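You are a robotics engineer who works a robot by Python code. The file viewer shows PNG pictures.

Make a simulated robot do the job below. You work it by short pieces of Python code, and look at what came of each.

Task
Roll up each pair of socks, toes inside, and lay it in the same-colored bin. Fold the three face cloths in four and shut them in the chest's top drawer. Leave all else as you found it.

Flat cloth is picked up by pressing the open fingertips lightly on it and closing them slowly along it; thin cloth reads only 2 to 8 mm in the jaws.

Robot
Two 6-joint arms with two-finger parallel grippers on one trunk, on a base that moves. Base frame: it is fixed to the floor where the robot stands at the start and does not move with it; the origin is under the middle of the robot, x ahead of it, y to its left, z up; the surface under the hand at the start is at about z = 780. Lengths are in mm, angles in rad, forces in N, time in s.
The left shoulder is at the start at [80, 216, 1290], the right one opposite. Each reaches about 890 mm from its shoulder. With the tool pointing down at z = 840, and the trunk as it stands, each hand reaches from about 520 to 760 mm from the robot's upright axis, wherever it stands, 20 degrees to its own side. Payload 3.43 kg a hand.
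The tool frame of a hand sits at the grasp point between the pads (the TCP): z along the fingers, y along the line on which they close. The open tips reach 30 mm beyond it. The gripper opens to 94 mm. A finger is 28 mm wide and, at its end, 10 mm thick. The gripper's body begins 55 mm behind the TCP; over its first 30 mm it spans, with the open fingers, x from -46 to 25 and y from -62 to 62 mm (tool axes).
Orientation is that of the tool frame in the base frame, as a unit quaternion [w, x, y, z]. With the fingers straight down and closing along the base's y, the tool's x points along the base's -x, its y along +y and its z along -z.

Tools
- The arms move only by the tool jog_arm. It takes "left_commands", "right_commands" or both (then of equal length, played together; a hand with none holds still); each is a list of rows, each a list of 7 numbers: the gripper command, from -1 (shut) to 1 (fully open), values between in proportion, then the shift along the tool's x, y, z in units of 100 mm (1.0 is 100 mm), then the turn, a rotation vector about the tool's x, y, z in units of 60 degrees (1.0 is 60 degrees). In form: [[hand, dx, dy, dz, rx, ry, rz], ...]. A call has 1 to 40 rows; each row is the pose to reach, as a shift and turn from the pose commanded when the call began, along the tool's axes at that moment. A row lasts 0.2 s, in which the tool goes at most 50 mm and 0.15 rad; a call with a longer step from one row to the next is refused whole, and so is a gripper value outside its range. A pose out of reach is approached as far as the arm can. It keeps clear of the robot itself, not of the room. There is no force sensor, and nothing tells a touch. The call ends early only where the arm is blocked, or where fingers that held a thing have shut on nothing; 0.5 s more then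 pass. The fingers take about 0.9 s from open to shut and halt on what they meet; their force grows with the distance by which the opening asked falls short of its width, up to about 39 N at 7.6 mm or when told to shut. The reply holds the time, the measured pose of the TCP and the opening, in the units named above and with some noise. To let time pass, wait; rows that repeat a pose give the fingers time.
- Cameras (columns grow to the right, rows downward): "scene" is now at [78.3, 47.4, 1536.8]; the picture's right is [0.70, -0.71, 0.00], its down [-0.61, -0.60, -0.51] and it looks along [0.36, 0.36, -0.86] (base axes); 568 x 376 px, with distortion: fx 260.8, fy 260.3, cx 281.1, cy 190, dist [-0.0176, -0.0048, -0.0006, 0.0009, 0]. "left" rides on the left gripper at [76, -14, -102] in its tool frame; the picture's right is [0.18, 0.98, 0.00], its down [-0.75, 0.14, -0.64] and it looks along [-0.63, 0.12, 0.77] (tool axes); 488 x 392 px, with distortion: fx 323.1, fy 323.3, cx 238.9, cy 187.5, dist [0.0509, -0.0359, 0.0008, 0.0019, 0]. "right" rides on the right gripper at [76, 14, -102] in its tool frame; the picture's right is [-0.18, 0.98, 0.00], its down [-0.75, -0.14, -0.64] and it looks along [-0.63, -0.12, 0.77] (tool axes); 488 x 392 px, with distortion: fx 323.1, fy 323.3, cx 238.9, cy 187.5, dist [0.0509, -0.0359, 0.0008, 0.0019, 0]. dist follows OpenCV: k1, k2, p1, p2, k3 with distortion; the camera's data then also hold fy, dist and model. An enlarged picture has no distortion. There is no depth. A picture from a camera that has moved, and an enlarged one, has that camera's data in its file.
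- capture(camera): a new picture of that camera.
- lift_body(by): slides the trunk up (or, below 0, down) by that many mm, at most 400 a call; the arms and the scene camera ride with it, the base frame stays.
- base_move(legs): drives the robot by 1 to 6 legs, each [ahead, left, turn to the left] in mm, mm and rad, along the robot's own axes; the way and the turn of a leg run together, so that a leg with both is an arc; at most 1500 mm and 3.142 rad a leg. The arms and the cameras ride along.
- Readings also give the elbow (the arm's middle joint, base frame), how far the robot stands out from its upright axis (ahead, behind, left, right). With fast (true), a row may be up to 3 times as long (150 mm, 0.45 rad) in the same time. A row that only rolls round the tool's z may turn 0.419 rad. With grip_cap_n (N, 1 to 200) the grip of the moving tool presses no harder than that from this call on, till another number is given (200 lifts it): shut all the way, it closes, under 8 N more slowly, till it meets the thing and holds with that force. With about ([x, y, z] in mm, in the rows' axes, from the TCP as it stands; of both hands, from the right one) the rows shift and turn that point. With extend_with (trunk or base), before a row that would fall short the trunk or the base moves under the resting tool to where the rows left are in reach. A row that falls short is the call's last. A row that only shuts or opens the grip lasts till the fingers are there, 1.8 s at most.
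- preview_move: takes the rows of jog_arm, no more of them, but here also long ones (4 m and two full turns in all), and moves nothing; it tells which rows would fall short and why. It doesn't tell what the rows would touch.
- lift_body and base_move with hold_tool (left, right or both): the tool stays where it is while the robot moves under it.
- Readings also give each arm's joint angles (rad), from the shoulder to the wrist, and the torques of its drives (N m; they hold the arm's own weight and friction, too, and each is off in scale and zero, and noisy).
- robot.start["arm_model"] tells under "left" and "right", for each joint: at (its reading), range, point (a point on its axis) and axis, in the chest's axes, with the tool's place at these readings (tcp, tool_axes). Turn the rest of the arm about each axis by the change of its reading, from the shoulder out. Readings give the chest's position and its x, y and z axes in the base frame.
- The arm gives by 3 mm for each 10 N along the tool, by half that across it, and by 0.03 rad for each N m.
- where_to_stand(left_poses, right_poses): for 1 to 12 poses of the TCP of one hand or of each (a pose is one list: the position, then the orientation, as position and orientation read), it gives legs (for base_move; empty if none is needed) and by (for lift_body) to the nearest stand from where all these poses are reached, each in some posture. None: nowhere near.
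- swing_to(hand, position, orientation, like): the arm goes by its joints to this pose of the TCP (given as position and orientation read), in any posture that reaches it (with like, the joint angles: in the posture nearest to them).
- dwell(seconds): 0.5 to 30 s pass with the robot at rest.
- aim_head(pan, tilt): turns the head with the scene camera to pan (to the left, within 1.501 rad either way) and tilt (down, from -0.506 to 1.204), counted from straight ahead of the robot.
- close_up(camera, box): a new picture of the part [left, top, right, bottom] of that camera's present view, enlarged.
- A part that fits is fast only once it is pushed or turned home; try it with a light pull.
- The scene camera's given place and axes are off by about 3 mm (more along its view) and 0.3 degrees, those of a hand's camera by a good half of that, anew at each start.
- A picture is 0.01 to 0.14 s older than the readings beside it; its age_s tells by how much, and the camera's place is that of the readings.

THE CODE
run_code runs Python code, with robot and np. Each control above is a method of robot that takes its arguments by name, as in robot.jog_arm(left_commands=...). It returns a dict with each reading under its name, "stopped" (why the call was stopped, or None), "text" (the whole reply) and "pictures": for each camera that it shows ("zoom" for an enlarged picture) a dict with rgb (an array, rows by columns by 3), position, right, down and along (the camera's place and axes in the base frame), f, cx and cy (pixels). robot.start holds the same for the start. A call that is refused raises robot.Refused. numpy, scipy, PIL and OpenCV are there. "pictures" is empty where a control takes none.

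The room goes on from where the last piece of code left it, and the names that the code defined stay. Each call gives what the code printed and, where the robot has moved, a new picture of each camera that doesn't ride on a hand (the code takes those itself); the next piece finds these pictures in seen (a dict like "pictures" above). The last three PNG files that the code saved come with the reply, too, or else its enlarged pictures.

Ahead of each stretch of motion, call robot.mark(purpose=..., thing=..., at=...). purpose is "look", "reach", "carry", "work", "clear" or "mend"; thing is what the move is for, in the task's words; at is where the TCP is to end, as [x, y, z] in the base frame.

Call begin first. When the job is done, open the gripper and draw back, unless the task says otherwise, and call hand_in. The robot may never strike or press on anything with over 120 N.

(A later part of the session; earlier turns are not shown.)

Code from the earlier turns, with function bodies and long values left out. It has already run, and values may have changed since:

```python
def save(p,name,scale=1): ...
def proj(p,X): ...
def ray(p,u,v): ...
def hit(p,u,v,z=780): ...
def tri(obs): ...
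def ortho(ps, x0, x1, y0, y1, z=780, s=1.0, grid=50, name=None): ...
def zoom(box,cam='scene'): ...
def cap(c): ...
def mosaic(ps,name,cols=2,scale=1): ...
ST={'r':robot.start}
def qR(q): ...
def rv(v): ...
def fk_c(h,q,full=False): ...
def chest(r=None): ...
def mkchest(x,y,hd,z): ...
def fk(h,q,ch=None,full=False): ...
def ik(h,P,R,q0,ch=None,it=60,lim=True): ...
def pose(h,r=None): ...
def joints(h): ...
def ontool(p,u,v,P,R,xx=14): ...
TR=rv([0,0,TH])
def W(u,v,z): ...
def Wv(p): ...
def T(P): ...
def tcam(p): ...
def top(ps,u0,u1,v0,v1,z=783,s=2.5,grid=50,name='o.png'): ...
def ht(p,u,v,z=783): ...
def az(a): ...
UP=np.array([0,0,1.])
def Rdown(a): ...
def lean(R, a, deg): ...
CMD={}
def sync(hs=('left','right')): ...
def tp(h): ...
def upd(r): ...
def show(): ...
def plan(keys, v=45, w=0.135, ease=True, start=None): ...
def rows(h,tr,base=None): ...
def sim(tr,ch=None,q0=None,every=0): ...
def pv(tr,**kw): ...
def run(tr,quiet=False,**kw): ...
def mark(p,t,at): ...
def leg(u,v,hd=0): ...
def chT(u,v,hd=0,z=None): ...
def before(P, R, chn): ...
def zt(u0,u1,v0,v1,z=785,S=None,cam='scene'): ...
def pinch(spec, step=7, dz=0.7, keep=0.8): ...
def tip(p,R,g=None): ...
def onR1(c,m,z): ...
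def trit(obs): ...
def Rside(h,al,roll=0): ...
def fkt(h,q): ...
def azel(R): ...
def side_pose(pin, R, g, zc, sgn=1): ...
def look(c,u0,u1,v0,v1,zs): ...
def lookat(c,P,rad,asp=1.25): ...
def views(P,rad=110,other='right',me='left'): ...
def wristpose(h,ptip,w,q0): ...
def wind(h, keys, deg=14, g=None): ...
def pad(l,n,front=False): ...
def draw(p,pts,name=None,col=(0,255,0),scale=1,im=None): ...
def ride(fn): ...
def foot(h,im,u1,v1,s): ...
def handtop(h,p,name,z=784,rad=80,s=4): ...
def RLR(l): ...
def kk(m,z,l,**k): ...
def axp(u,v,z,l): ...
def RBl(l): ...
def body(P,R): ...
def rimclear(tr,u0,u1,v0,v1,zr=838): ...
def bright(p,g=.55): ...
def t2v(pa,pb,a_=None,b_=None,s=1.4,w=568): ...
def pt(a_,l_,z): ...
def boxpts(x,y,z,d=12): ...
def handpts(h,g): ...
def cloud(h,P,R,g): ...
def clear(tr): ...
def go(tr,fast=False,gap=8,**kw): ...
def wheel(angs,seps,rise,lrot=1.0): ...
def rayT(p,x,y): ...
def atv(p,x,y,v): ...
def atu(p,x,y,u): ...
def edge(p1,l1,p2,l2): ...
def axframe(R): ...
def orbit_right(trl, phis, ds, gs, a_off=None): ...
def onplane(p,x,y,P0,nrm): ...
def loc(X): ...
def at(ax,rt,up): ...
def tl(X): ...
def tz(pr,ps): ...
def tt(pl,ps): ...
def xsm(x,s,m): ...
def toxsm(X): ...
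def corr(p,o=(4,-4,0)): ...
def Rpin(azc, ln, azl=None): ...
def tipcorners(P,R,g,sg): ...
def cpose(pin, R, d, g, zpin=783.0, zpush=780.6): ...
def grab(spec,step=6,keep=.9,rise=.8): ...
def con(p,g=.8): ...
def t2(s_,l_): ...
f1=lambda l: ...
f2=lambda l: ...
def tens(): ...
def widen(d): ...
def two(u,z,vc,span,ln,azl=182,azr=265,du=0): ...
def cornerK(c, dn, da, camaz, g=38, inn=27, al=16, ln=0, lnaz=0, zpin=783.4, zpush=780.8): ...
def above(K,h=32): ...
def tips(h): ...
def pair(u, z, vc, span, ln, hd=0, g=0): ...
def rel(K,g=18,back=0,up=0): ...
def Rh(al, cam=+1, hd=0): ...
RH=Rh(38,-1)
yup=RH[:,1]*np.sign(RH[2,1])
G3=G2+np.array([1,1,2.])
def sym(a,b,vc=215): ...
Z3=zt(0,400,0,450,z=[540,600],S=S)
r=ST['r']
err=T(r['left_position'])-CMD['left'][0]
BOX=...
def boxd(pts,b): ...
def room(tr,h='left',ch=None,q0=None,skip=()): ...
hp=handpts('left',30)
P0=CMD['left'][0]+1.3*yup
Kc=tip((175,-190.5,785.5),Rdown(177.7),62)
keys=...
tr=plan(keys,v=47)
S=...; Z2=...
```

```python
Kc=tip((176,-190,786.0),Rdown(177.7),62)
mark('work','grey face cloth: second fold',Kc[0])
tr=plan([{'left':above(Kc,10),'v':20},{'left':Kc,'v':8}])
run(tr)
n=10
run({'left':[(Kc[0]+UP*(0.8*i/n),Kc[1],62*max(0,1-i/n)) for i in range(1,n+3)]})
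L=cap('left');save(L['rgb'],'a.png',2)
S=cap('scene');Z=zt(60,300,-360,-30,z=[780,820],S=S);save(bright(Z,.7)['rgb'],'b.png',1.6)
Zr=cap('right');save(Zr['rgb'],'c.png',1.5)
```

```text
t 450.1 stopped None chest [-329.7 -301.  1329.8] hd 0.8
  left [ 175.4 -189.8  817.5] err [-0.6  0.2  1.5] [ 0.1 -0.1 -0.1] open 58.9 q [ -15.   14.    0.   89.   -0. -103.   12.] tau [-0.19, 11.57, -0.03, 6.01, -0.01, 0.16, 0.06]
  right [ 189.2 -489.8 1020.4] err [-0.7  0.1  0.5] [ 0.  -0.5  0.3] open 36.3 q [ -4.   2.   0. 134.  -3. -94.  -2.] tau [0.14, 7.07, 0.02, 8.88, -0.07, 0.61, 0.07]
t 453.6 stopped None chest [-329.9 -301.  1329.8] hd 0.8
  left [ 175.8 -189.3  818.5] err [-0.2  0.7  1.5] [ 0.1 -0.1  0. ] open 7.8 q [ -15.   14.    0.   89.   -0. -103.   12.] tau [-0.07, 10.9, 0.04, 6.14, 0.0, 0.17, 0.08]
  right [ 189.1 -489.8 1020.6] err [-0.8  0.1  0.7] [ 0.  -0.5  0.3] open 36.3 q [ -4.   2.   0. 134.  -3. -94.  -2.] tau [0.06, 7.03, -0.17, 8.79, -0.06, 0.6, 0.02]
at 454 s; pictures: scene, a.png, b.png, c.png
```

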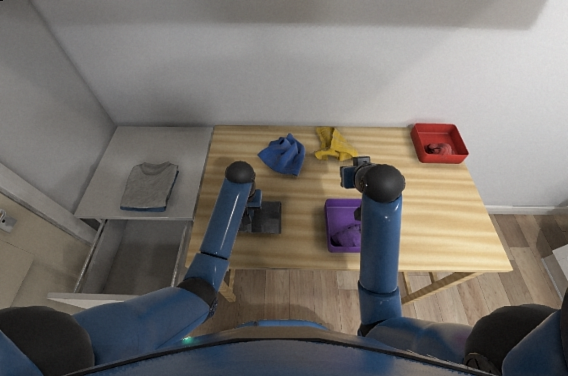

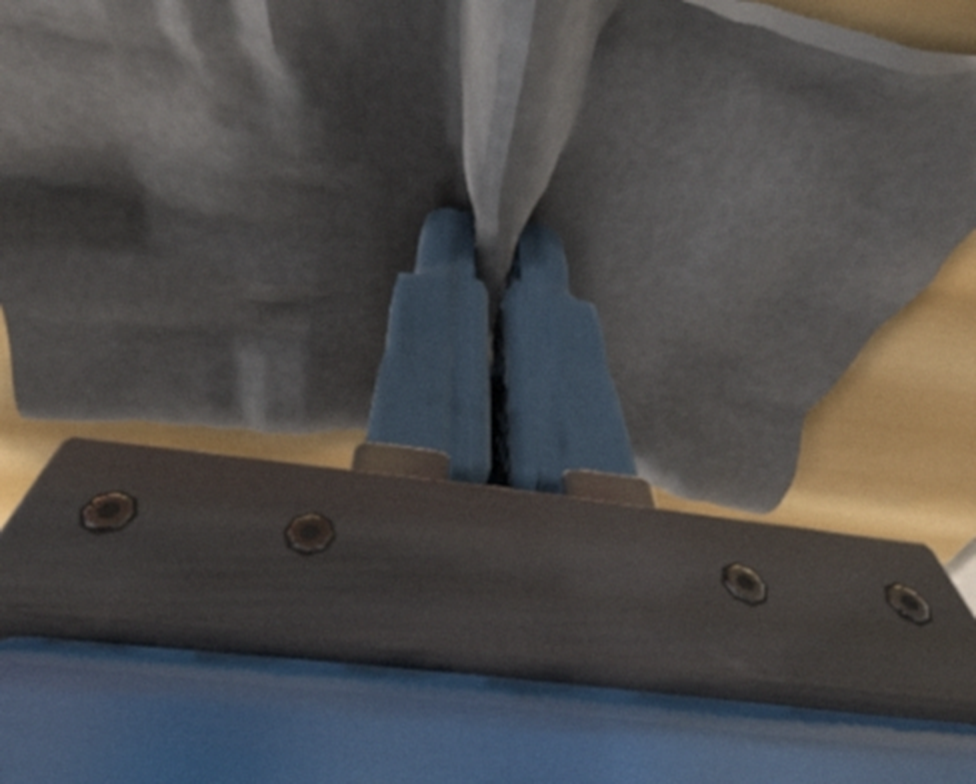

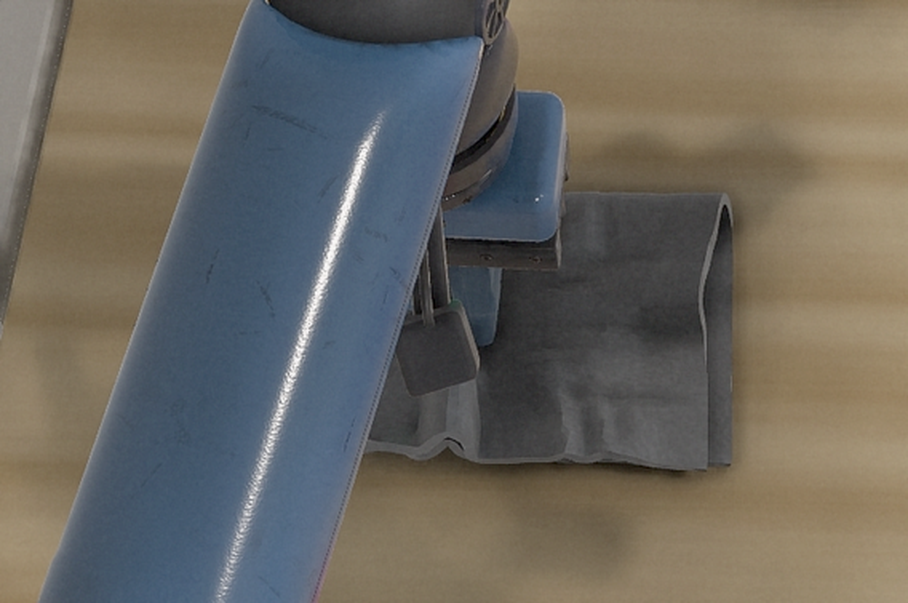

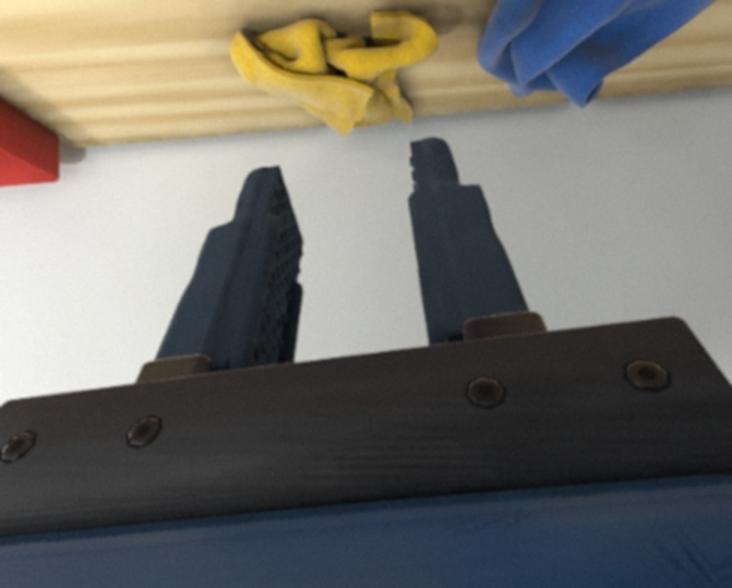

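```python
top([corr(bright(Z,.7))],80,270,-340,-140,z=784,s=4,grid=20,name='o.png')
Z4=lookat('scene',(116,-190,795),30);save(bright(Z4,.6)['rgb'],'a.png',1.6)
Z5=zoom([170,0,350,145],'left');save(Z5['rgb'],'b.png',1.6)
```

```text
at 454 s; pictures: o.png, a.png, b.png
```

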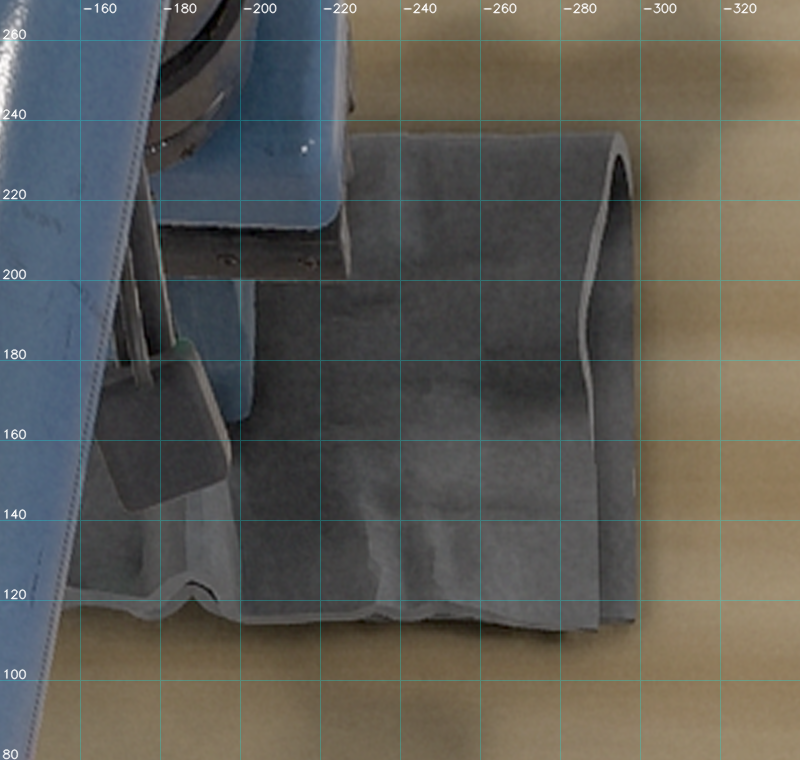

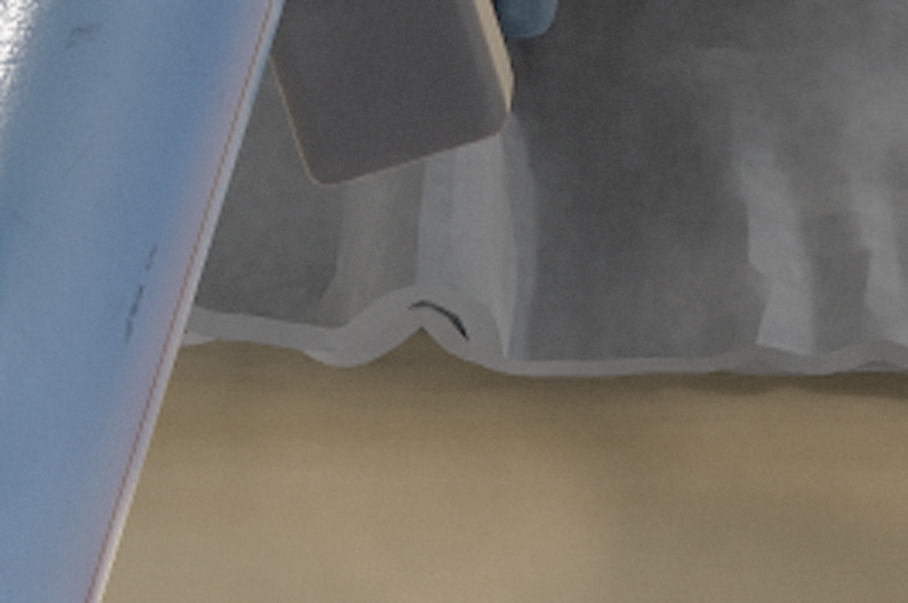

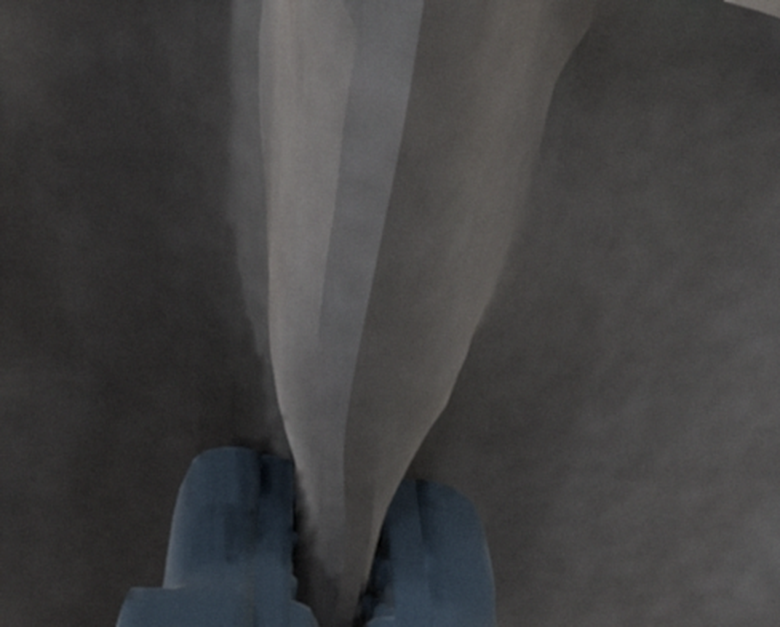

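```python
K1=tip((176,-188,850),Rdown(177.7),0);K2=tip((172,-150,915),lean(Rdown(179),0,7),0)
tr=plan([{'left':K1,'v':24},{'left':K2,'v':30}])
mark('carry','grey face cloth',K2[0])
if go(tr):
    L=cap('left');save(L['rgb'],'a.png',2)
    S=cap('scene');Z=zt(90,260,-260,-40,z=[780,930],S=S);save(bright(Z,.7)['rgb'],'b.png',1.6)
```

```text
left 7 rows; worst 43.5 min [ -15.   14.    0.   90.   -1. -115.    8.] max [ -10.   16.    0.  112.    0. -105.   12.] end [ -10.   14.    0.  112.   -1. -115.    8.] elbow zmin 988
hand gap min 190 at row 2 lowest {'left': 797}
left hand would fall short: row 5, 6, 7 (row 5: joint 5 at its end (1 is at the shoulder); short by 13.0 mm and 0.017 rad; the last pose is in reach with the trunk moved by 50.0 mm; with extend_with the robot looks for a place from which the rows are in reach)
NOT RUN
at 454 s; pictures: scene
```

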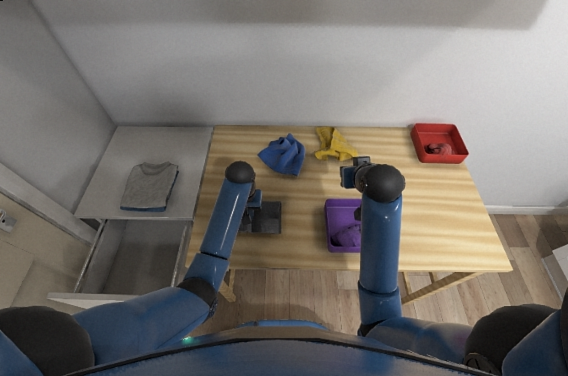

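```python
K1=tip((176,-188,850),lean(Rdown(177.7),0,2),0);K2=tip((172,-150,912),lean(Rdown(179),0,14),0)
tr=plan([{'left':K1,'v':24},{'left':K2,'v':30}])
mark('carry','grey face cloth',K2[0])
if go(tr):
    L=cap('left');save(L['rgb'],'a.png',2)
    S=cap('scene');Z=zt(90,260,-260,-40,z=[780,930],S=S);save(bright(Z,.7)['rgb'],'b.png',1.6)
```

```text
left 7 rows; worst 0.0 min [ -15.   10.    0.   90.   -3. -113.    8.] max [ -11.   15.    0.  117.   -0. -104.   12.] end [ -11.   10.    0.  117.   -3. -113.    8.] elbow zmin 979
hand gap min 191 at row 2 lowest {'left': 797}
every row is in reach
t 455.5 stopped None chest [-329.1 -300.9 1329.7] hd 0.8
  left [ 164.7 -149.6  941.8] err [-0.1  0.4  0.7] [ 0.2  0.2 -0.4] open 7.4 q [ -11.   10.    0.  117.   -3. -114.    7.] tau [-0.16, 10.65, 0.01, 7.03, -0.09, 0.42, 0.11]
  right [ 189.1 -489.8 1020.7] err [-0.8  0.1  0.8] [ 0.  -0.4  0.3] open 36.3 q [ -4.   2.   0. 134.  -3. -94.  -2.] tau [-0.2, 6.76, -0.2, 8.95, -0.11, 0.59, 0.05]
at 456 s; pictures: scene, a.png, b.png
```

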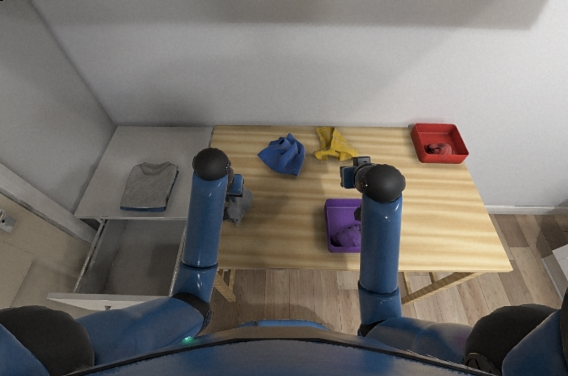

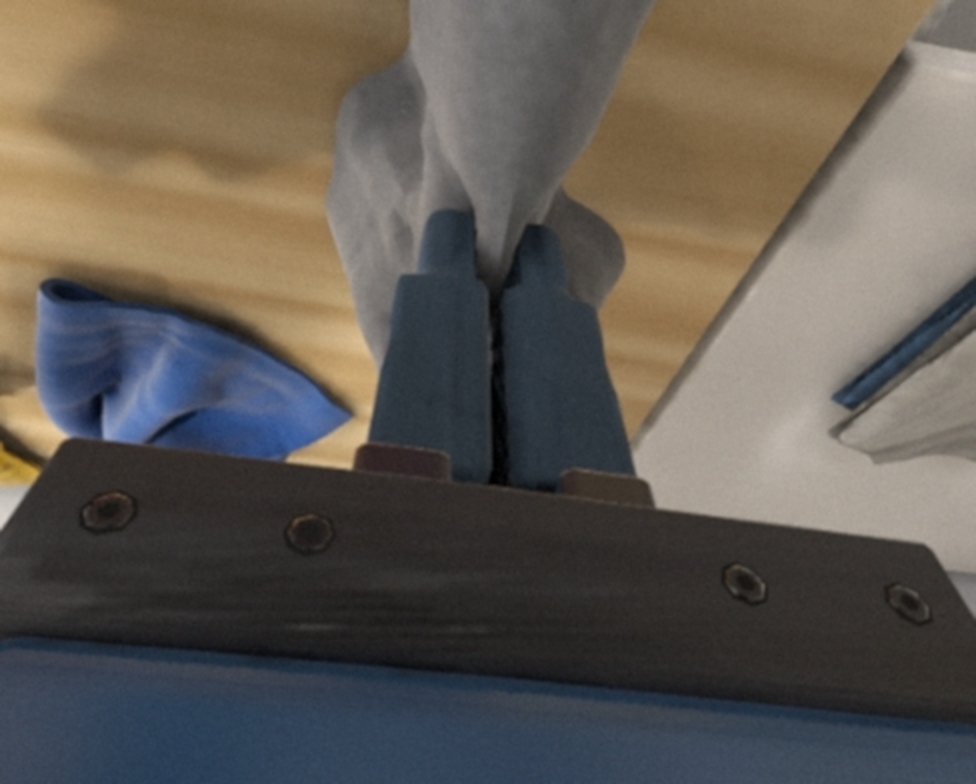

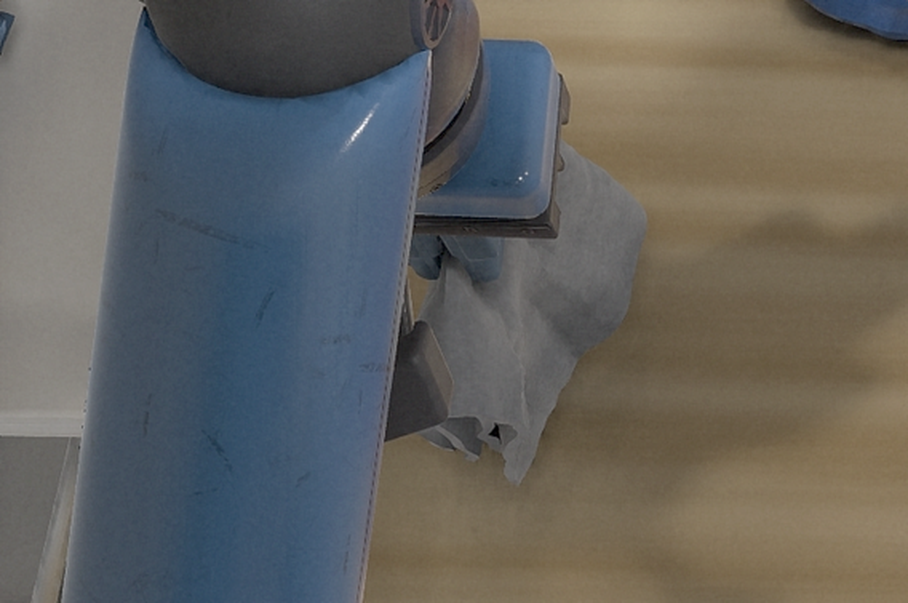

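```python
def Rlay(sl,fl=0,camaz=180): return lean(lean(Rdown(camaz),0,fl),90,sl)
def laykeys(u,vc,zf,sl=34):
    return [{'left':tip((u,vc+88,zf+150),Rlay(sl-8),0)},{'left':tip((u,vc+78,zf+112),Rlay(sl-4),0),'v':22},{'left':tip((u,vc+35,zf+52),Rlay(sl),0),'v':22},{'left':tip((u,vc,zf+18),Rlay(sl),0),'v':18}]
for zc in(1330,1290,1260):
  for u in(60,85):
    ch=chT(-329,-301,.8,zc)
    k=laykeys(u,222,558);st={'left':tip((u,290,790),Rlay(20,4),0)}
    q0,_,_=ik('left',Wv(st['left'][0]),TR@st['left'][1],joints('left'),ch,it=200)
    t=plan(k,start=st);print(zc,u);sim(t,ch,{'left':q0});room(t,ch=ch,q0=q0)
```

```text
1330 60
left 11 rows; worst 0.0 min [ 28.  10.   0.  40. -44. -80. -45.] max [ 44.  14.   0.  86. -13. -45.   0.] end [ 28.  14.   0.  40. -44. -45.   0.] elbow zmin 981
hand {'panel': (46, 4), 'railR': (28, 10), 'railL': (47, 2), 'floor': (11, 10), 'chest': (56, 2), 'table': (43, 10)}
forearm {'panel': (55, 10), 'railR': (18, 10), 'chest': (60, 9), 'table': (18, 10), 'shirts': (77, 7)}
1330 85
left 11 rows; worst 0.0 min [ 27.  13.   0.  30. -47. -79. -42.] max [ 42.  20.   0.  82. -14. -43.   6.] end [ 27.  20.   0.  30. -47. -43.   6.] elbow zmin 986
hand {'railR': (28, 10), 'railL': (47, 2), 'floor': (11, 10), 'chest': (31, 2), 'table': (43, 10), 'shirts': (48, 2)}
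forearm {'railR': (18, 10), 'chest': (35, 9), 'table': (21, 10), 'shirts': (52, 7)}
1290 60
left 11 rows; worst 0.0 min [ 28.   8.   0.  58. -37. -86. -46.] max [ 44.  11.   0.  93. -13. -54. -10.] end [ 28.   8.   0.  58. -37. -54. -10.] elbow zmin 936
hand {'panel': (46, 4), 'railR': (28, 10), 'railL': (47, 2), 'floor': (11, 10), 'chest': (56, 2), 'table': (43, 10)}
forearm {'panel': (35, 10), 'railR': (18, 10), 'chest': (60, 9), 'table': (7, 10), 'shirts': (77, 7)}
1290 85
left 11 rows; worst 0.0 min [ 27.  12.   0.  52. -38. -86. -44.] max [ 42.  14.   0.  89. -14. -54.  -7.] end [ 27.  12.   0.  52. -38. -54.  -7.] elbow zmin 943
hand {'railR': (28, 10), 'railL': (47, 2), 'floor': (11, 10), 'chest': (31, 2), 'table': (43, 10), 'shirts': (48, 2)}
forearm {'panel': (52, 10), 'railR': (18, 10), 'chest': (35, 9), 'table': (10, 10), 'shirts': (52, 7)}
1260 60
left 11 rows; worst 0.0 min [ 28.   5.   0.  68. -35. -92. -48.] max [ 44.  12.   0.  97. -13. -59. -15.] end [ 28.   5.   0.  68. -35. -59. -15.] elbow zmin 902
hand {'panel': (46, 4), 'railR': (28, 10), 'railL': (47, 2), 'floor': (11, 10), 'chest': (56, 2), 'table': (43, 10)}
forearm {'panel': (22, 10), 'railR': (18, 10), 'chest': (60, 9), 'table': (1, 10), 'shirts': (77, 7)}
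1260 85
left 11 rows; worst 0.0 min [ 27.   9.   0.  63. -35. -91. -45.] max [ 42.  15.   0.  94. -14. -59. -12.] end [ 27.   9.   0.  63. -35. -59. -12.] elbow zmin 907
hand {'railR': (28, 10), 'railL': (47, 2), 'floor': (11, 10), 'chest': (31, 2), 'table': (43, 10), 'shirts': (48, 2)}
forearm {'panel': (34, 10), 'railR': (18, 10), 'chest': (35, 9), 'table': (1, 10), 'shirts': (52, 7)}
at 456 s; pictures: none, as the robot has not moved
```

```python
keys=[{'left':tip((105,20,905),Rlay(3,17),0)},{'left':tip((72,190,865),Rlay(12,8),0)},{'left':tip((70,280,790),Rlay(20,2),0)},{'left':tip((70,302,715),Rlay(26),0),'v':30}]
tr=plan(keys,v=42);room(tr)
mark('carry','grey face cloth into the top drawer',tip((70,222,576),Rlay(34))[0])
if go(tr):
    L=cap('left');save(L['rgb'],'a.png',2)
    S=cap('scene');Z=zt(-60,180,60,380,z=[558,720],S=S);save(bright(Z,.6)['rgb'],'b.png',1.6)
```

```text
hand {'railL': (58, 14), 'chest': (50, 14)}
forearm {}
left 15 rows; worst 0.0 min [  -9.   -1.    0.   74.  -21. -113.  -44.] max [ 41.  13.   0. 129.   2. -70.   6.] end [ 40.  13.   0.  74. -21. -70. -37.] elbow zmin 967
hand gap min 235 at row 0 lowest {'left': 710}
every row is in reach
t 459.8 stopped None chest [-329.4 -300.9 1329.7] hd 0.8
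  left [ 71.  290.2 743.3] err [1.  1.3 1.3] [ 0.1 -0.2 -0.3] open 7.0 q [ 41.  13.   0.  74. -20. -69. -37.] tau [-0.19, 12.19, -0.05, 8.12, -0.52, 0.37, 0.01]
  right [ 188.9 -489.7 1020.8] err [-1.   0.2  0.9] [ 0.  -0.5  0.3] open 36.3 q [ -4.   2.   0. 134.  -3. -94.  -2.] tau [-0.01, 6.54, 0.08, 8.68, -0.09, 0.65, 0.04]
at 460 s; pictures: scene, a.png, b.png
```

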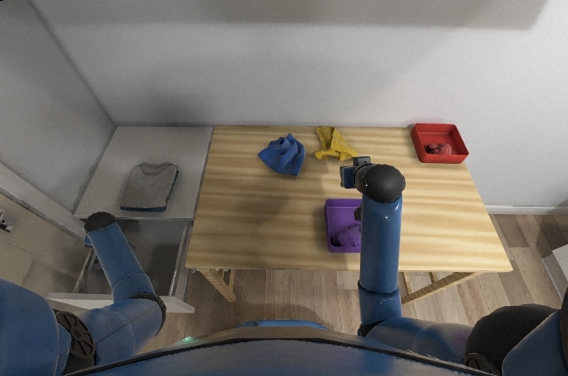

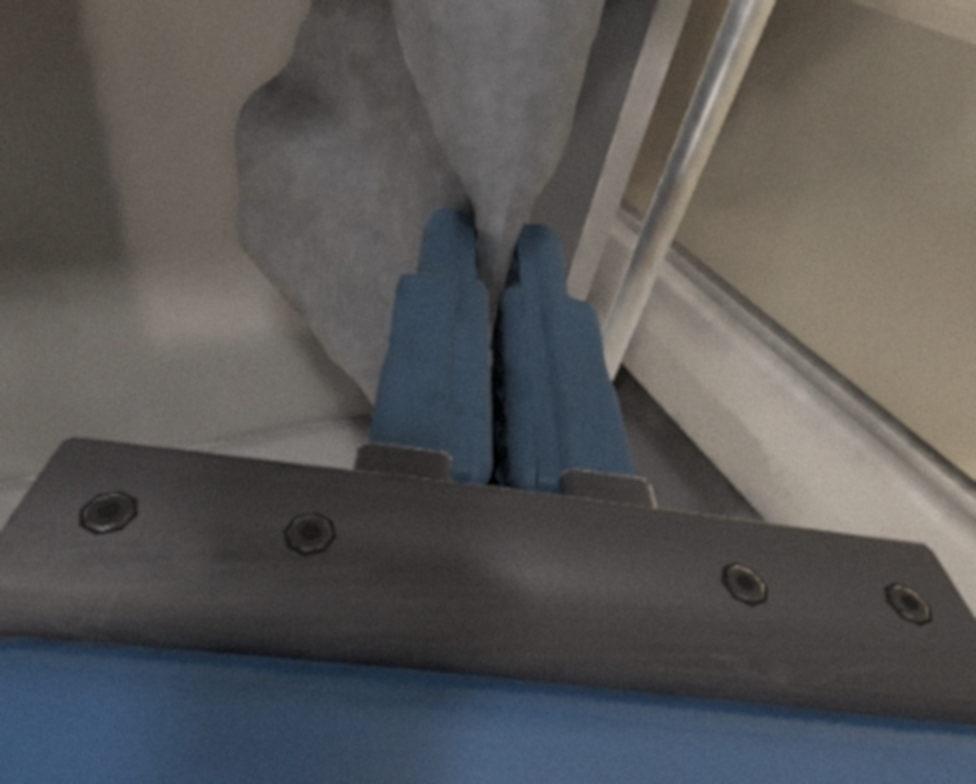

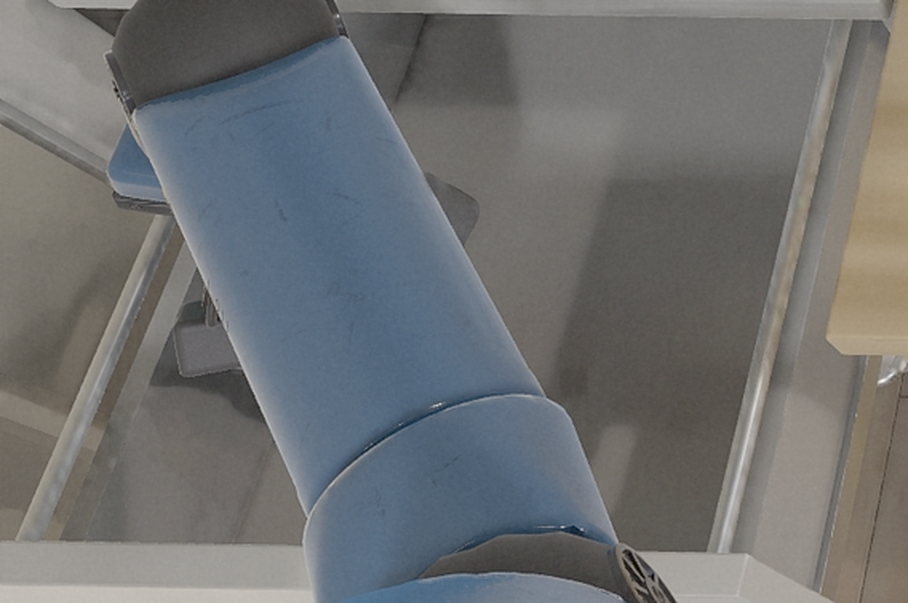

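```python
Zc=corr(Z)
def line2(obs):
    # a line along u: intersect rays in the (v,z) plane
    A=[];b=[]
    for p,x,y in obs:
        o,d=rayT(p,x,y);n=np.array([d[2],-d[1]]);n/=np.linalg.norm(n);A.append(n);b.append(n@o[1:])
    A=np.array(A);b=np.array(b);s=np.linalg.lstsq(A,b,rcond=None)[0];return s.round(1),(A@s-b).round(1)
print('rail',line2([(L,750/2,0),(L,640/2,285/2),(Zc,160/1.6,222/1.6),(Zc,36/1.6,538/1.6)]))
Z3c=corr(Z3)
print('wall top inner',line2([(L,660/2,0),(L,573/2,275/2),(Z3c,212/1.6,184/1.6),(Z3c,52/1.6,540/1.6)]))
for v in(350,355,360,365):print(v,atv(Z3c,195/1.6,545/1.6,v).round(),atv(Z3c,333/1.6,186/1.6,v).round(),atv(Zc,240/1.6,540/1.6,v).round())
save(con(Z,2)['rgb'] if isinstance(con(Z,2),dict) else con(Z,2),'b.png',1.6)
```

```text
rail (array([363.9, 709. ]), array([-0.8,  0.7,  2.1, -2. ]))
wall top inner (array([324.8, 723.9]), array([-0.3,  0.3,  0. , -0. ]))
350 [ 16. 350. 586.] [257. 350. 591.] [-48. 350. 586.]
355 [ 18. 355. 579.] [261. 355. 584.] [-47. 355. 578.]
360 [ 20. 360. 572.] [264. 360. 577.] [-45. 360. 570.]
365 [ 22. 365. 565.] [268. 365. 570.] [-44. 365. 563.]
at 460 s; pictures: b.png
```

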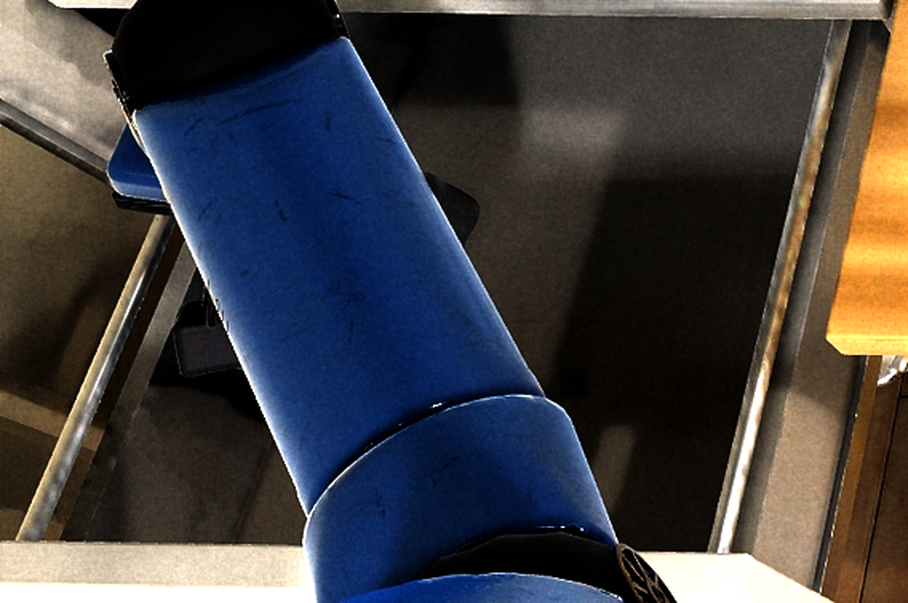

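```python
L0=L
keys=[{'left':tip((70,296,678),Rlay(30),0),'v':20},{'left':tip((70,250,616),Rlay(34),0),'v':20}]
tr=plan(keys);room(tr)
if go(tr):
    L=cap('left');save(L['rgb'],'a.png',2)
    S=cap('scene');Z=zt(-60,180,60,380,z=[558,720],S=S);save(bright(Z,.6)['rgb'],'b.png',1.6)
```

```text
hand {'panel': (56, 2), 'railL': (56, 0), 'floor': (51, 6), 'chest': (46, 1)}
forearm {'panel': (78, 6), 'railR': (66, 6), 'chest': (56, 6), 'table': (53, 6), 'shirts': (67, 6)}
left 7 rows; worst 0.0 min [ 31.  12.   0.  52. -38. -67. -35.] max [ 40.  12.   0.  72. -22. -51. -11.] end [ 31.  12.   0.  52. -38. -51. -11.] elbow zmin 983
hand gap min 550 at row 6 lowest {'left': 609}
every row is in reach
t 463.0 stopped None chest [-329.2 -300.8 1329.7] hd 0.8
  left [ 71.3 234.8 643. ] err [1.3 1.6 2.1] [-0.1 -0.2 -0.1] open 7.0 q [ 32.  12.   0.  53. -37. -51. -12.] tau [-0.1, 10.87, 0.01, 6.85, -0.59, 0.12, 0.02]
  right [ 189.  -489.7 1020.8] err [-0.9  0.2  0.9] [ 0.  -0.5  0.3] open 36.3 q [ -4.   2.   0. 134.  -3. -94.  -2.] tau [0.07, 6.77, -0.14, 8.85, -0.1, 0.61, 0.02]
at 463 s; pictures: scene, a.png, b.png
```

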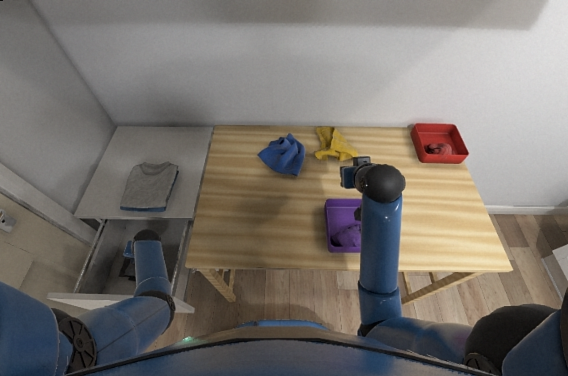

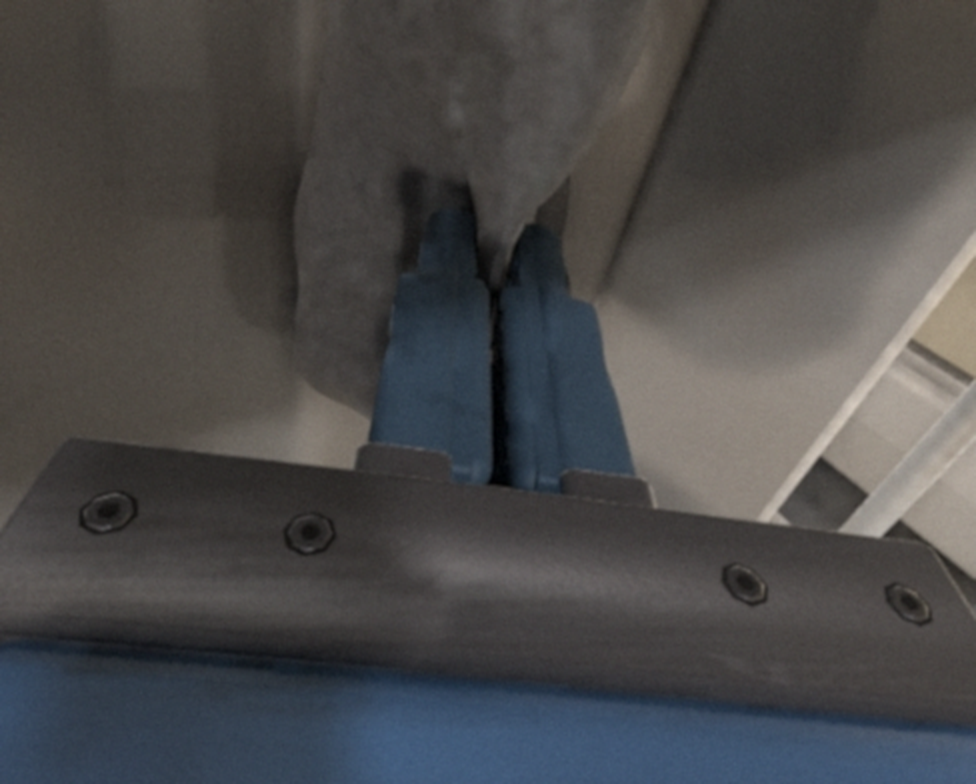

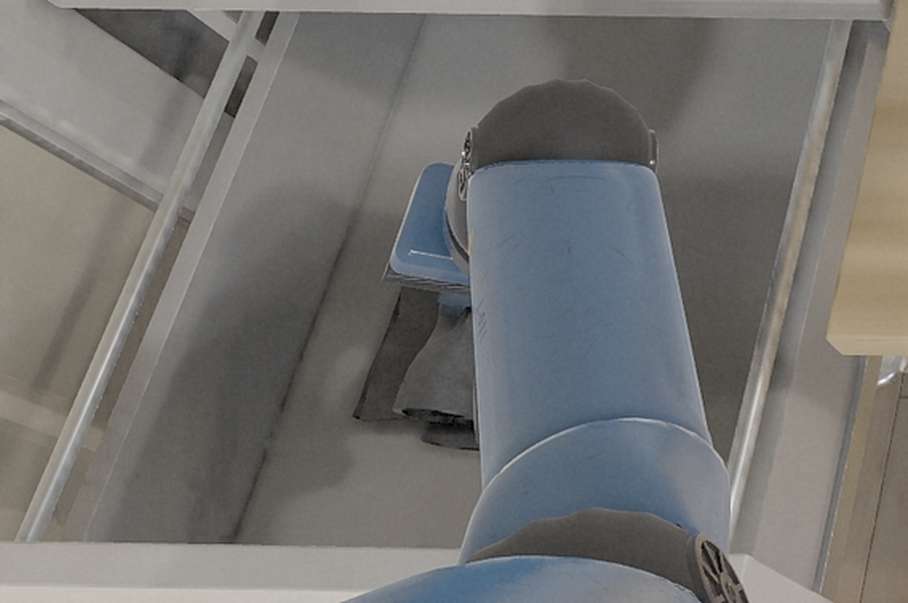

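```python
Zc=corr(Z)
print('rail',line2([(L0,750/2,0),(L0,640/2,285/2),(L,860/2,528/2),(L,970/2,405/2),(Zc,160/1.6,222/1.6),(Zc,36/1.6,538/1.6)]))
print('wall top',line2([(L0,660/2,0),(L0,573/2,275/2),(L,757/2,520/2),(L,972/2,232/2),(Zc,298/1.6,14/1.6),(Zc,90/1.6,540/1.6)]))
print('floor edge',line2([(L,712/2,0),(L,610/2,275/2),(Zc,427/1.6,15/1.6),(Zc,236/1.6,540/1.6)]))
Z4=lookat('scene',(20,265,590),50);save(bright(Z4,.5)['rgb'],'a.png',1.6)
for z in(560,570):print([ht(Zc,x/1.6,y/1.6,z).round() for x,y in[(354,418),(402,290),(422,440),(476,448)]])
```

```text
rail (array([375.3, 696.3]), array([ 0.9,  2.5, -0. , -0.8,  0.7, -3.4]))
wall top (array([368.9, 670.8]), array([ 1.7,  2.5,  0.1, -0.6, -0.2, -3.5]))
floor edge (array([362.7, 570.5]), array([-0.2,  0.2,  0.6, -0.6]))
[array([ 21., 329., 560.]), array([ 92., 327., 560.]), array([  9., 288., 560.]), array([  6., 257., 560.])]
[array([ 18., 323., 570.]), array([ 89., 321., 570.]), array([  7., 282., 570.]), array([  3., 251., 570.])]
at 463 s; pictures: a.png
```

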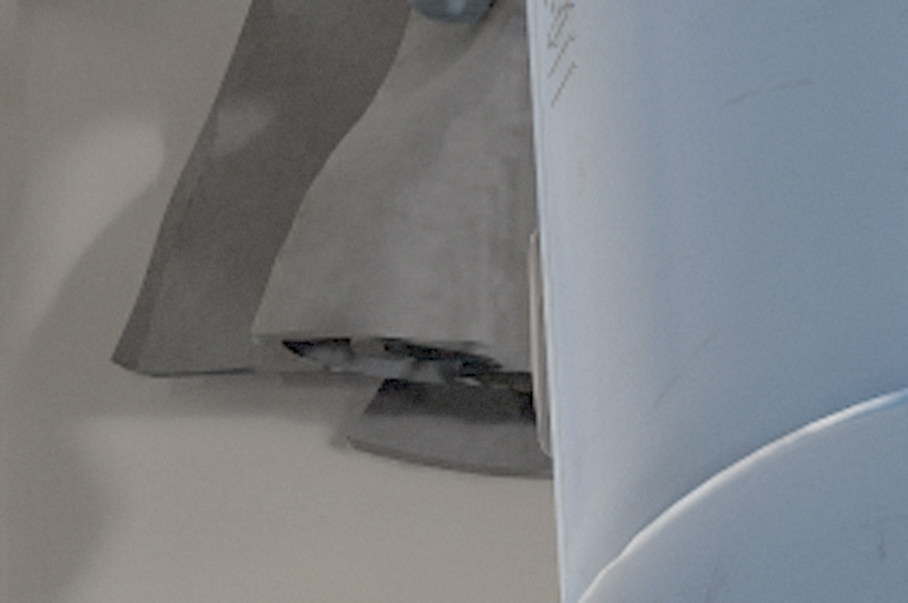

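```python
BOX.update({'floor':(-81,400,60,370,540,566),'railR':(-81,178,48,62,555,702),'railL':(-81,178,368,382,555,702)})
print([ht(L,x/2,y/2,575).round() for x,y in[(297,210),(300,370),(370,412),(312,50)]])
keys=[{'left':tip((70,222,628),Rlay(33),0),'v':18},{'left':tip((70,192,622),Rlay(31),0),'v':18}]
tr=plan(keys);room(tr)
mark('work','grey face cloth: lay it straight in the drawer',keys[-1]['left'][0])
if go(tr):
    L=cap('left');save(L['rgb'],'a.png',2)
    S=cap('scene');Z=zt(-20,150,150,360,z=[566,640],S=S);save(bright(Z,.6)['rgb'],'b.png',1.6)
```

```text
[array([ 77., 225., 575.]), array([131., 226., 575.]), array([159., 252., 575.]), array([ 39., 228., 575.])]
hand {'panel': (56, 0), 'railR': (15, 4), 'floor': (48, 0), 'chest': (46, 0), 'table': (39, 4)}
forearm {'panel': (78, 4), 'railR': (64, 4), 'chest': (58, 0), 'table': (25, 4), 'shirts': (68, 0)}
left 5 rows; worst 0.0 min [ 25.   6.   0.  55. -37. -59. -13.] max [ 30.  11.   0.  62. -33. -53. -11.] end [ 25.   6.   0.  62. -33. -59. -11.] elbow zmin 974
hand gap min 502 at row 4 lowest {'left': 614}
every row is in reach
t 464.4 stopped None chest [-329.4 -300.9 1329.7] hd 0.8
  left [ 71.4 178.1 650. ] err [1.4 1.5 2.3] [ 0.3 -0.1 -0.2] open 7.0 q [ 25.   6.   0.  63. -33. -59. -11.] tau [-0.2, 10.09, 0.0, 6.5, -0.55, 0.07, 0.03]
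  right [ 188.9 -489.7 1020.8] err [-1.   0.2  0.9] [ 0.  -0.5  0.3] open 36.3 q [ -4.   2.   0. 134.  -3. -94.  -2.] tau [0.16, 6.57, -0.11, 8.95, -0.05, 0.64, 0.04]
at 465 s; pictures: scene, a.png, b.png
```

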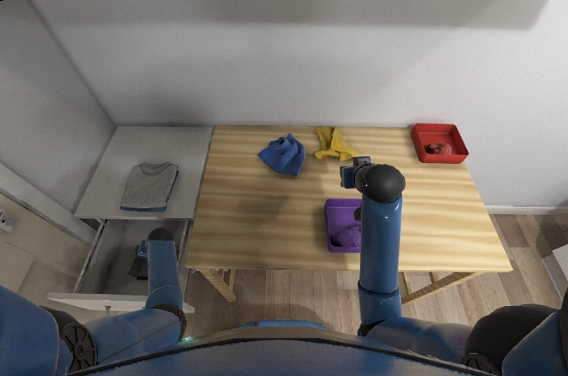

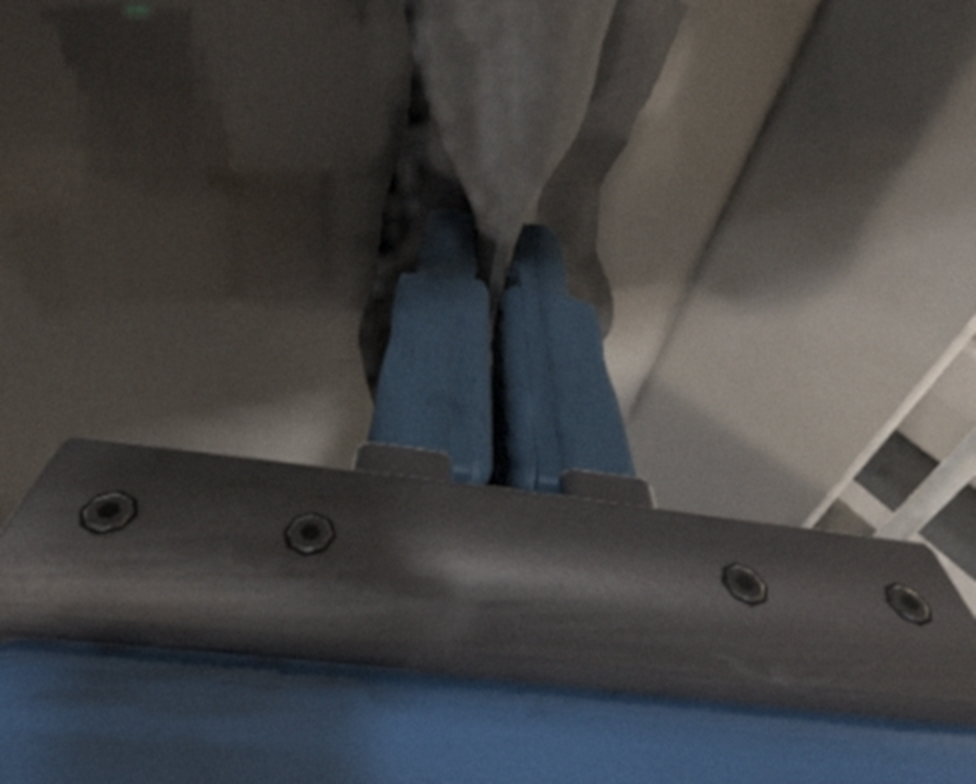

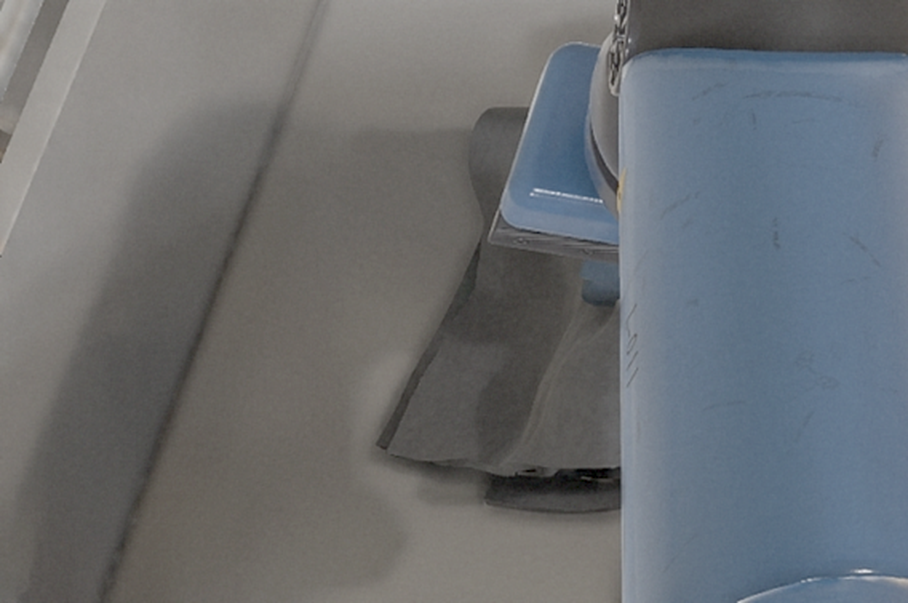

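```python
Kf=tip((70,166,584),Rlay(21),0)
keys=[{'left':tip((70,174,602),Rlay(25),0),'v':16},{'left':Kf,'v':12}]
tr=plan(keys);room(tr);sim(tr)
Kr=rel(Kf,22)
keys2=[{'left':Kr,'n':2},{'left':Kr,'n':1},{'left':(Kr[0]-Kr[1][:,2]*30+np.array([0,-4,0]),Kr[1],24),'v':16},{'left':tip((60,185,700),Rlay(14,6),30)},{'left':tip((55,190,790),Rlay(8,10),36)}]
t2=plan(keys2,start={'left':Kf});room({'left':tr['left']+t2['left']});sim({'left':tr['left']+t2['left']})
```

```text
hand {'panel': (56, 0), 'railR': (0, 3), 'floor': (14, 4), 'chest': (46, 0), 'table': (37, 0)}
forearm {'panel': (71, 4), 'railR': (45, 4), 'chest': (54, 4), 'table': (22, 1), 'shirts': (67, 3)}
left 5 rows; worst 0.0 min [ 25.   6.   0.  54. -31. -59. -16.] max [ 26.   9.   0.  62. -23. -56. -11.] end [ 26.   9.   0.  54. -23. -56. -16.] elbow zmin 974
hand {'panel': (47, 11), 'railR': (-1, 10), 'floor': (14, 4), 'chest': (46, 0), 'table': (37, 0)}
forearm {'panel': (71, 4), 'railR': (45, 4), 'chest': (54, 4), 'table': (22, 1), 'shirts': (67, 3)}
left 16 rows; worst 0.0 min [ 25.   0.   0.  54. -31. -93. -43.] max [ 41.  10.   0. 105.   1. -56. -11.] end [ 41.   1.   0. 105.   1. -93. -43.] elbow zmin 968
at 465 s; pictures: none, as the robot has not moved
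```

```python
Kf=tip((70,168,583),Rlay(12),0)
keys=[{'left':tip((70,178,603),Rlay(20),0),'v':16},{'left':Kf,'v':12}]
tr=plan(keys);room(tr)
Kr=(Kf[0]+np.array([0,-3,1]),Kf[1],26)
keys2=[{'left':Kr,'n':2},{'left':Kr,'n':1},{'left':(Kr[0]-Kr[1][:,2]*34+np.array([0,2,0]),Kr[1],26),'v':16},{'left':tip((60,185,700),Rlay(8,4),36)},{'left':tip((70,190,790),Rlay(4,10),50)}]
t2=plan(keys2,start={'left':Kf});tt={'left':tr['left']+t2['left']};room(tt)
mark('carry','grey face cloth into the top drawer',Kf[0])
sim(tt);r=pv(tt)
if 'every row' in r['text']:
    run(tr);mark('clear','grey face cloth',keys2[-1]['left'][0]);run(t2)
    L=cap('left');save(L['rgb'],'a.png',2)
    S=cap('scene');Z=zt(-20,150,130,340,z=[566,600],S=S);save(bright(Z,.6)['rgb'],'b.png',1.6)
```

```text
hand {'panel': (56, 0), 'railR': (16, 0), 'floor': (15, 4), 'chest': (46, 0), 'table': (45, 0)}
forearm {'panel': (79, 0), 'railR': (65, 0), 'chest': (57, 4), 'table': (30, 0), 'shirts': (67, 3)}
hand {'panel': (49, 11), 'railR': (16, 0), 'floor': (13, 7), 'chest': (46, 0), 'table': (45, 0)}
forearm {'panel': (79, 0), 'railR': (65, 0), 'chest': (57, 4), 'table': (30, 0), 'shirts': (67, 3)}
left 16 rows; worst 0.0 min [ 26.   4.   0.  53. -29. -95. -42.] max [ 42.  12.   0. 101.   4. -59. -13.] end [ 42.   5.   0. 101.   4. -95. -42.] elbow zmin 971
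every row is in reach
t 466.0 stopped None chest [-329.4 -300.9 1329.7] hd 0.8
  left [ 71.3 163.7 614.3] err [1.3 1.9 2. ] [ 0.3 -0.1 -0.1] open 7.0 q [ 31.  12.   0.  53. -12. -59. -27.] tau [-0.65, 11.35, 0.0, 6.0, -0.2, 0.22, 0.1]
  right [ 188.9 -489.7 1020.8] err [-1.   0.2  0.9] [ 0.  -0.5  0.3] open 36.3 q [ -4.   2.   0. 134.  -3. -94.  -2.] tau [-0.22, 6.8, -0.2, 8.71, -0.07, 0.62, 0.04]
t 468.7 stopped None chest [-329.3 -300.8 1329.6] hd 0.8
  left [ 66.  189.  821.9] err [1.2 1.  2.4] [ 0.   0.1 -0.4] open 49.9 q [ 42.   5.   0. 101.   4. -96. -42.] tau [0.4, 10.44, 0.06, 7.85, 0.12, 0.19, 0.04]
  right [ 188.9 -489.6 1020.8] err [-1.   0.3  0.9] [ 0.  -0.5  0.3] open 36.3 q [ -4.   2.   0. 134.  -3. -94.  -2.] tau [0.19, 7.01, -0.01, 9.09, -0.04, 0.62, 0.04]
at 469 s; pictures: scene, a.png, b.png
```

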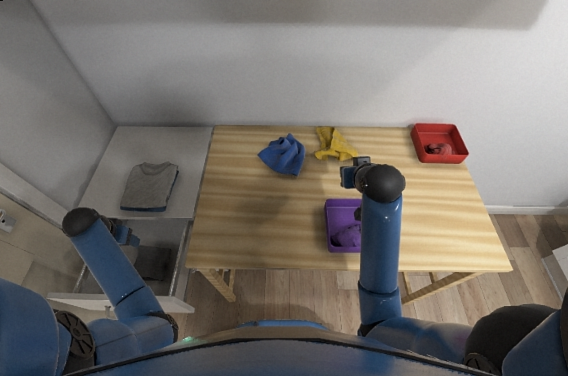

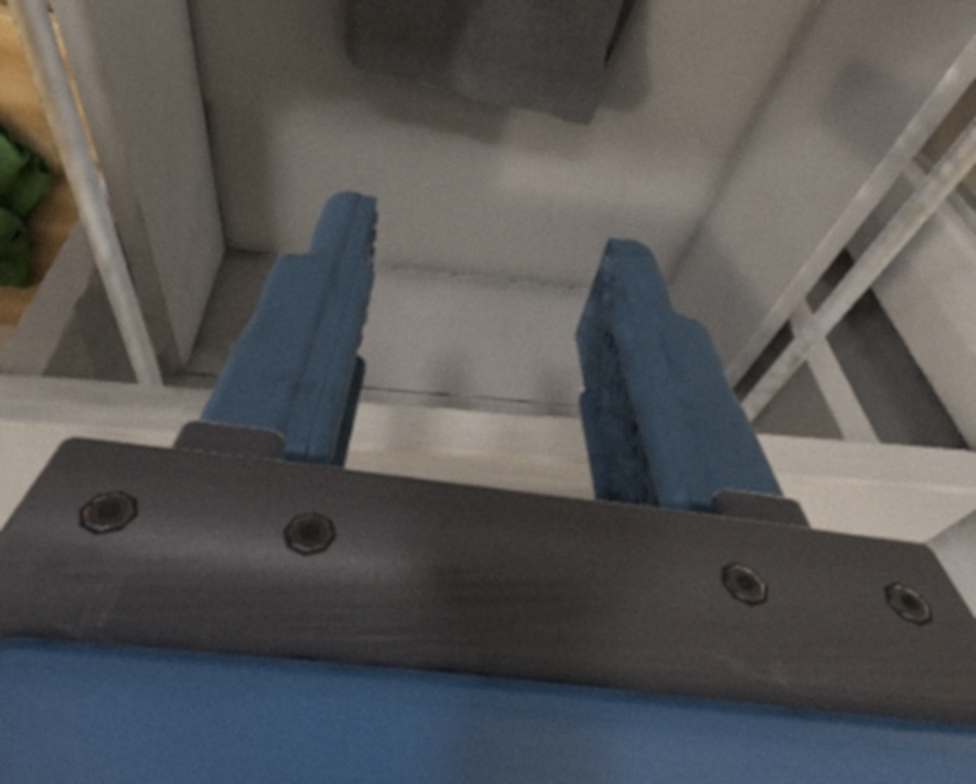

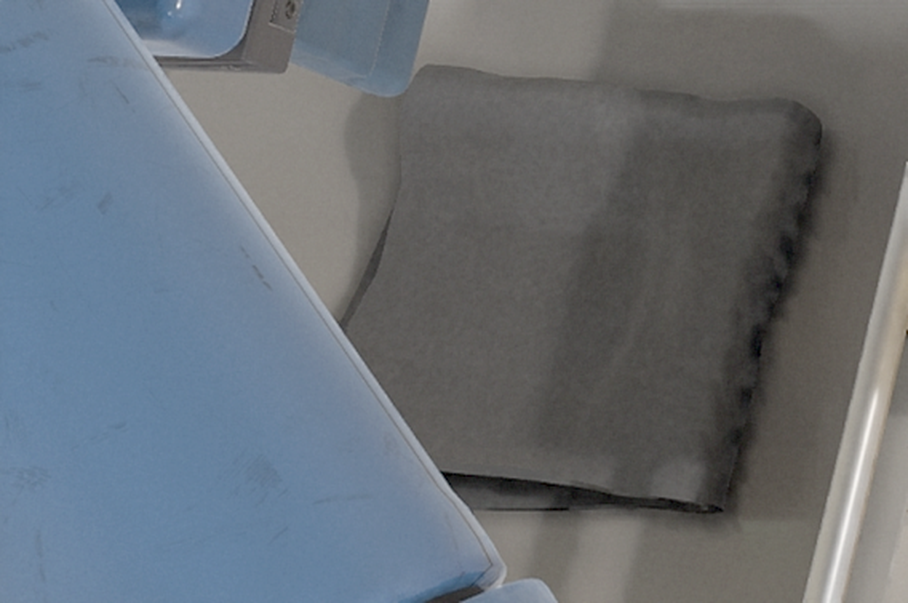

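```python
S=cap('scene');Zb=zt(340,580,-410,-180,z=[780,810],S=S);save(bright(Zb,.7)['rgb'],'a.png',1.7)
top([corr(bright(Zb,.7))],330,590,-420,-170,z=786,s=4,grid=20,name='o.png')
Rr=cap('right');save(Rr['rgb'],'b.png',2)
```

```text
at 469 s; pictures: a.png, o.png, b.png
```

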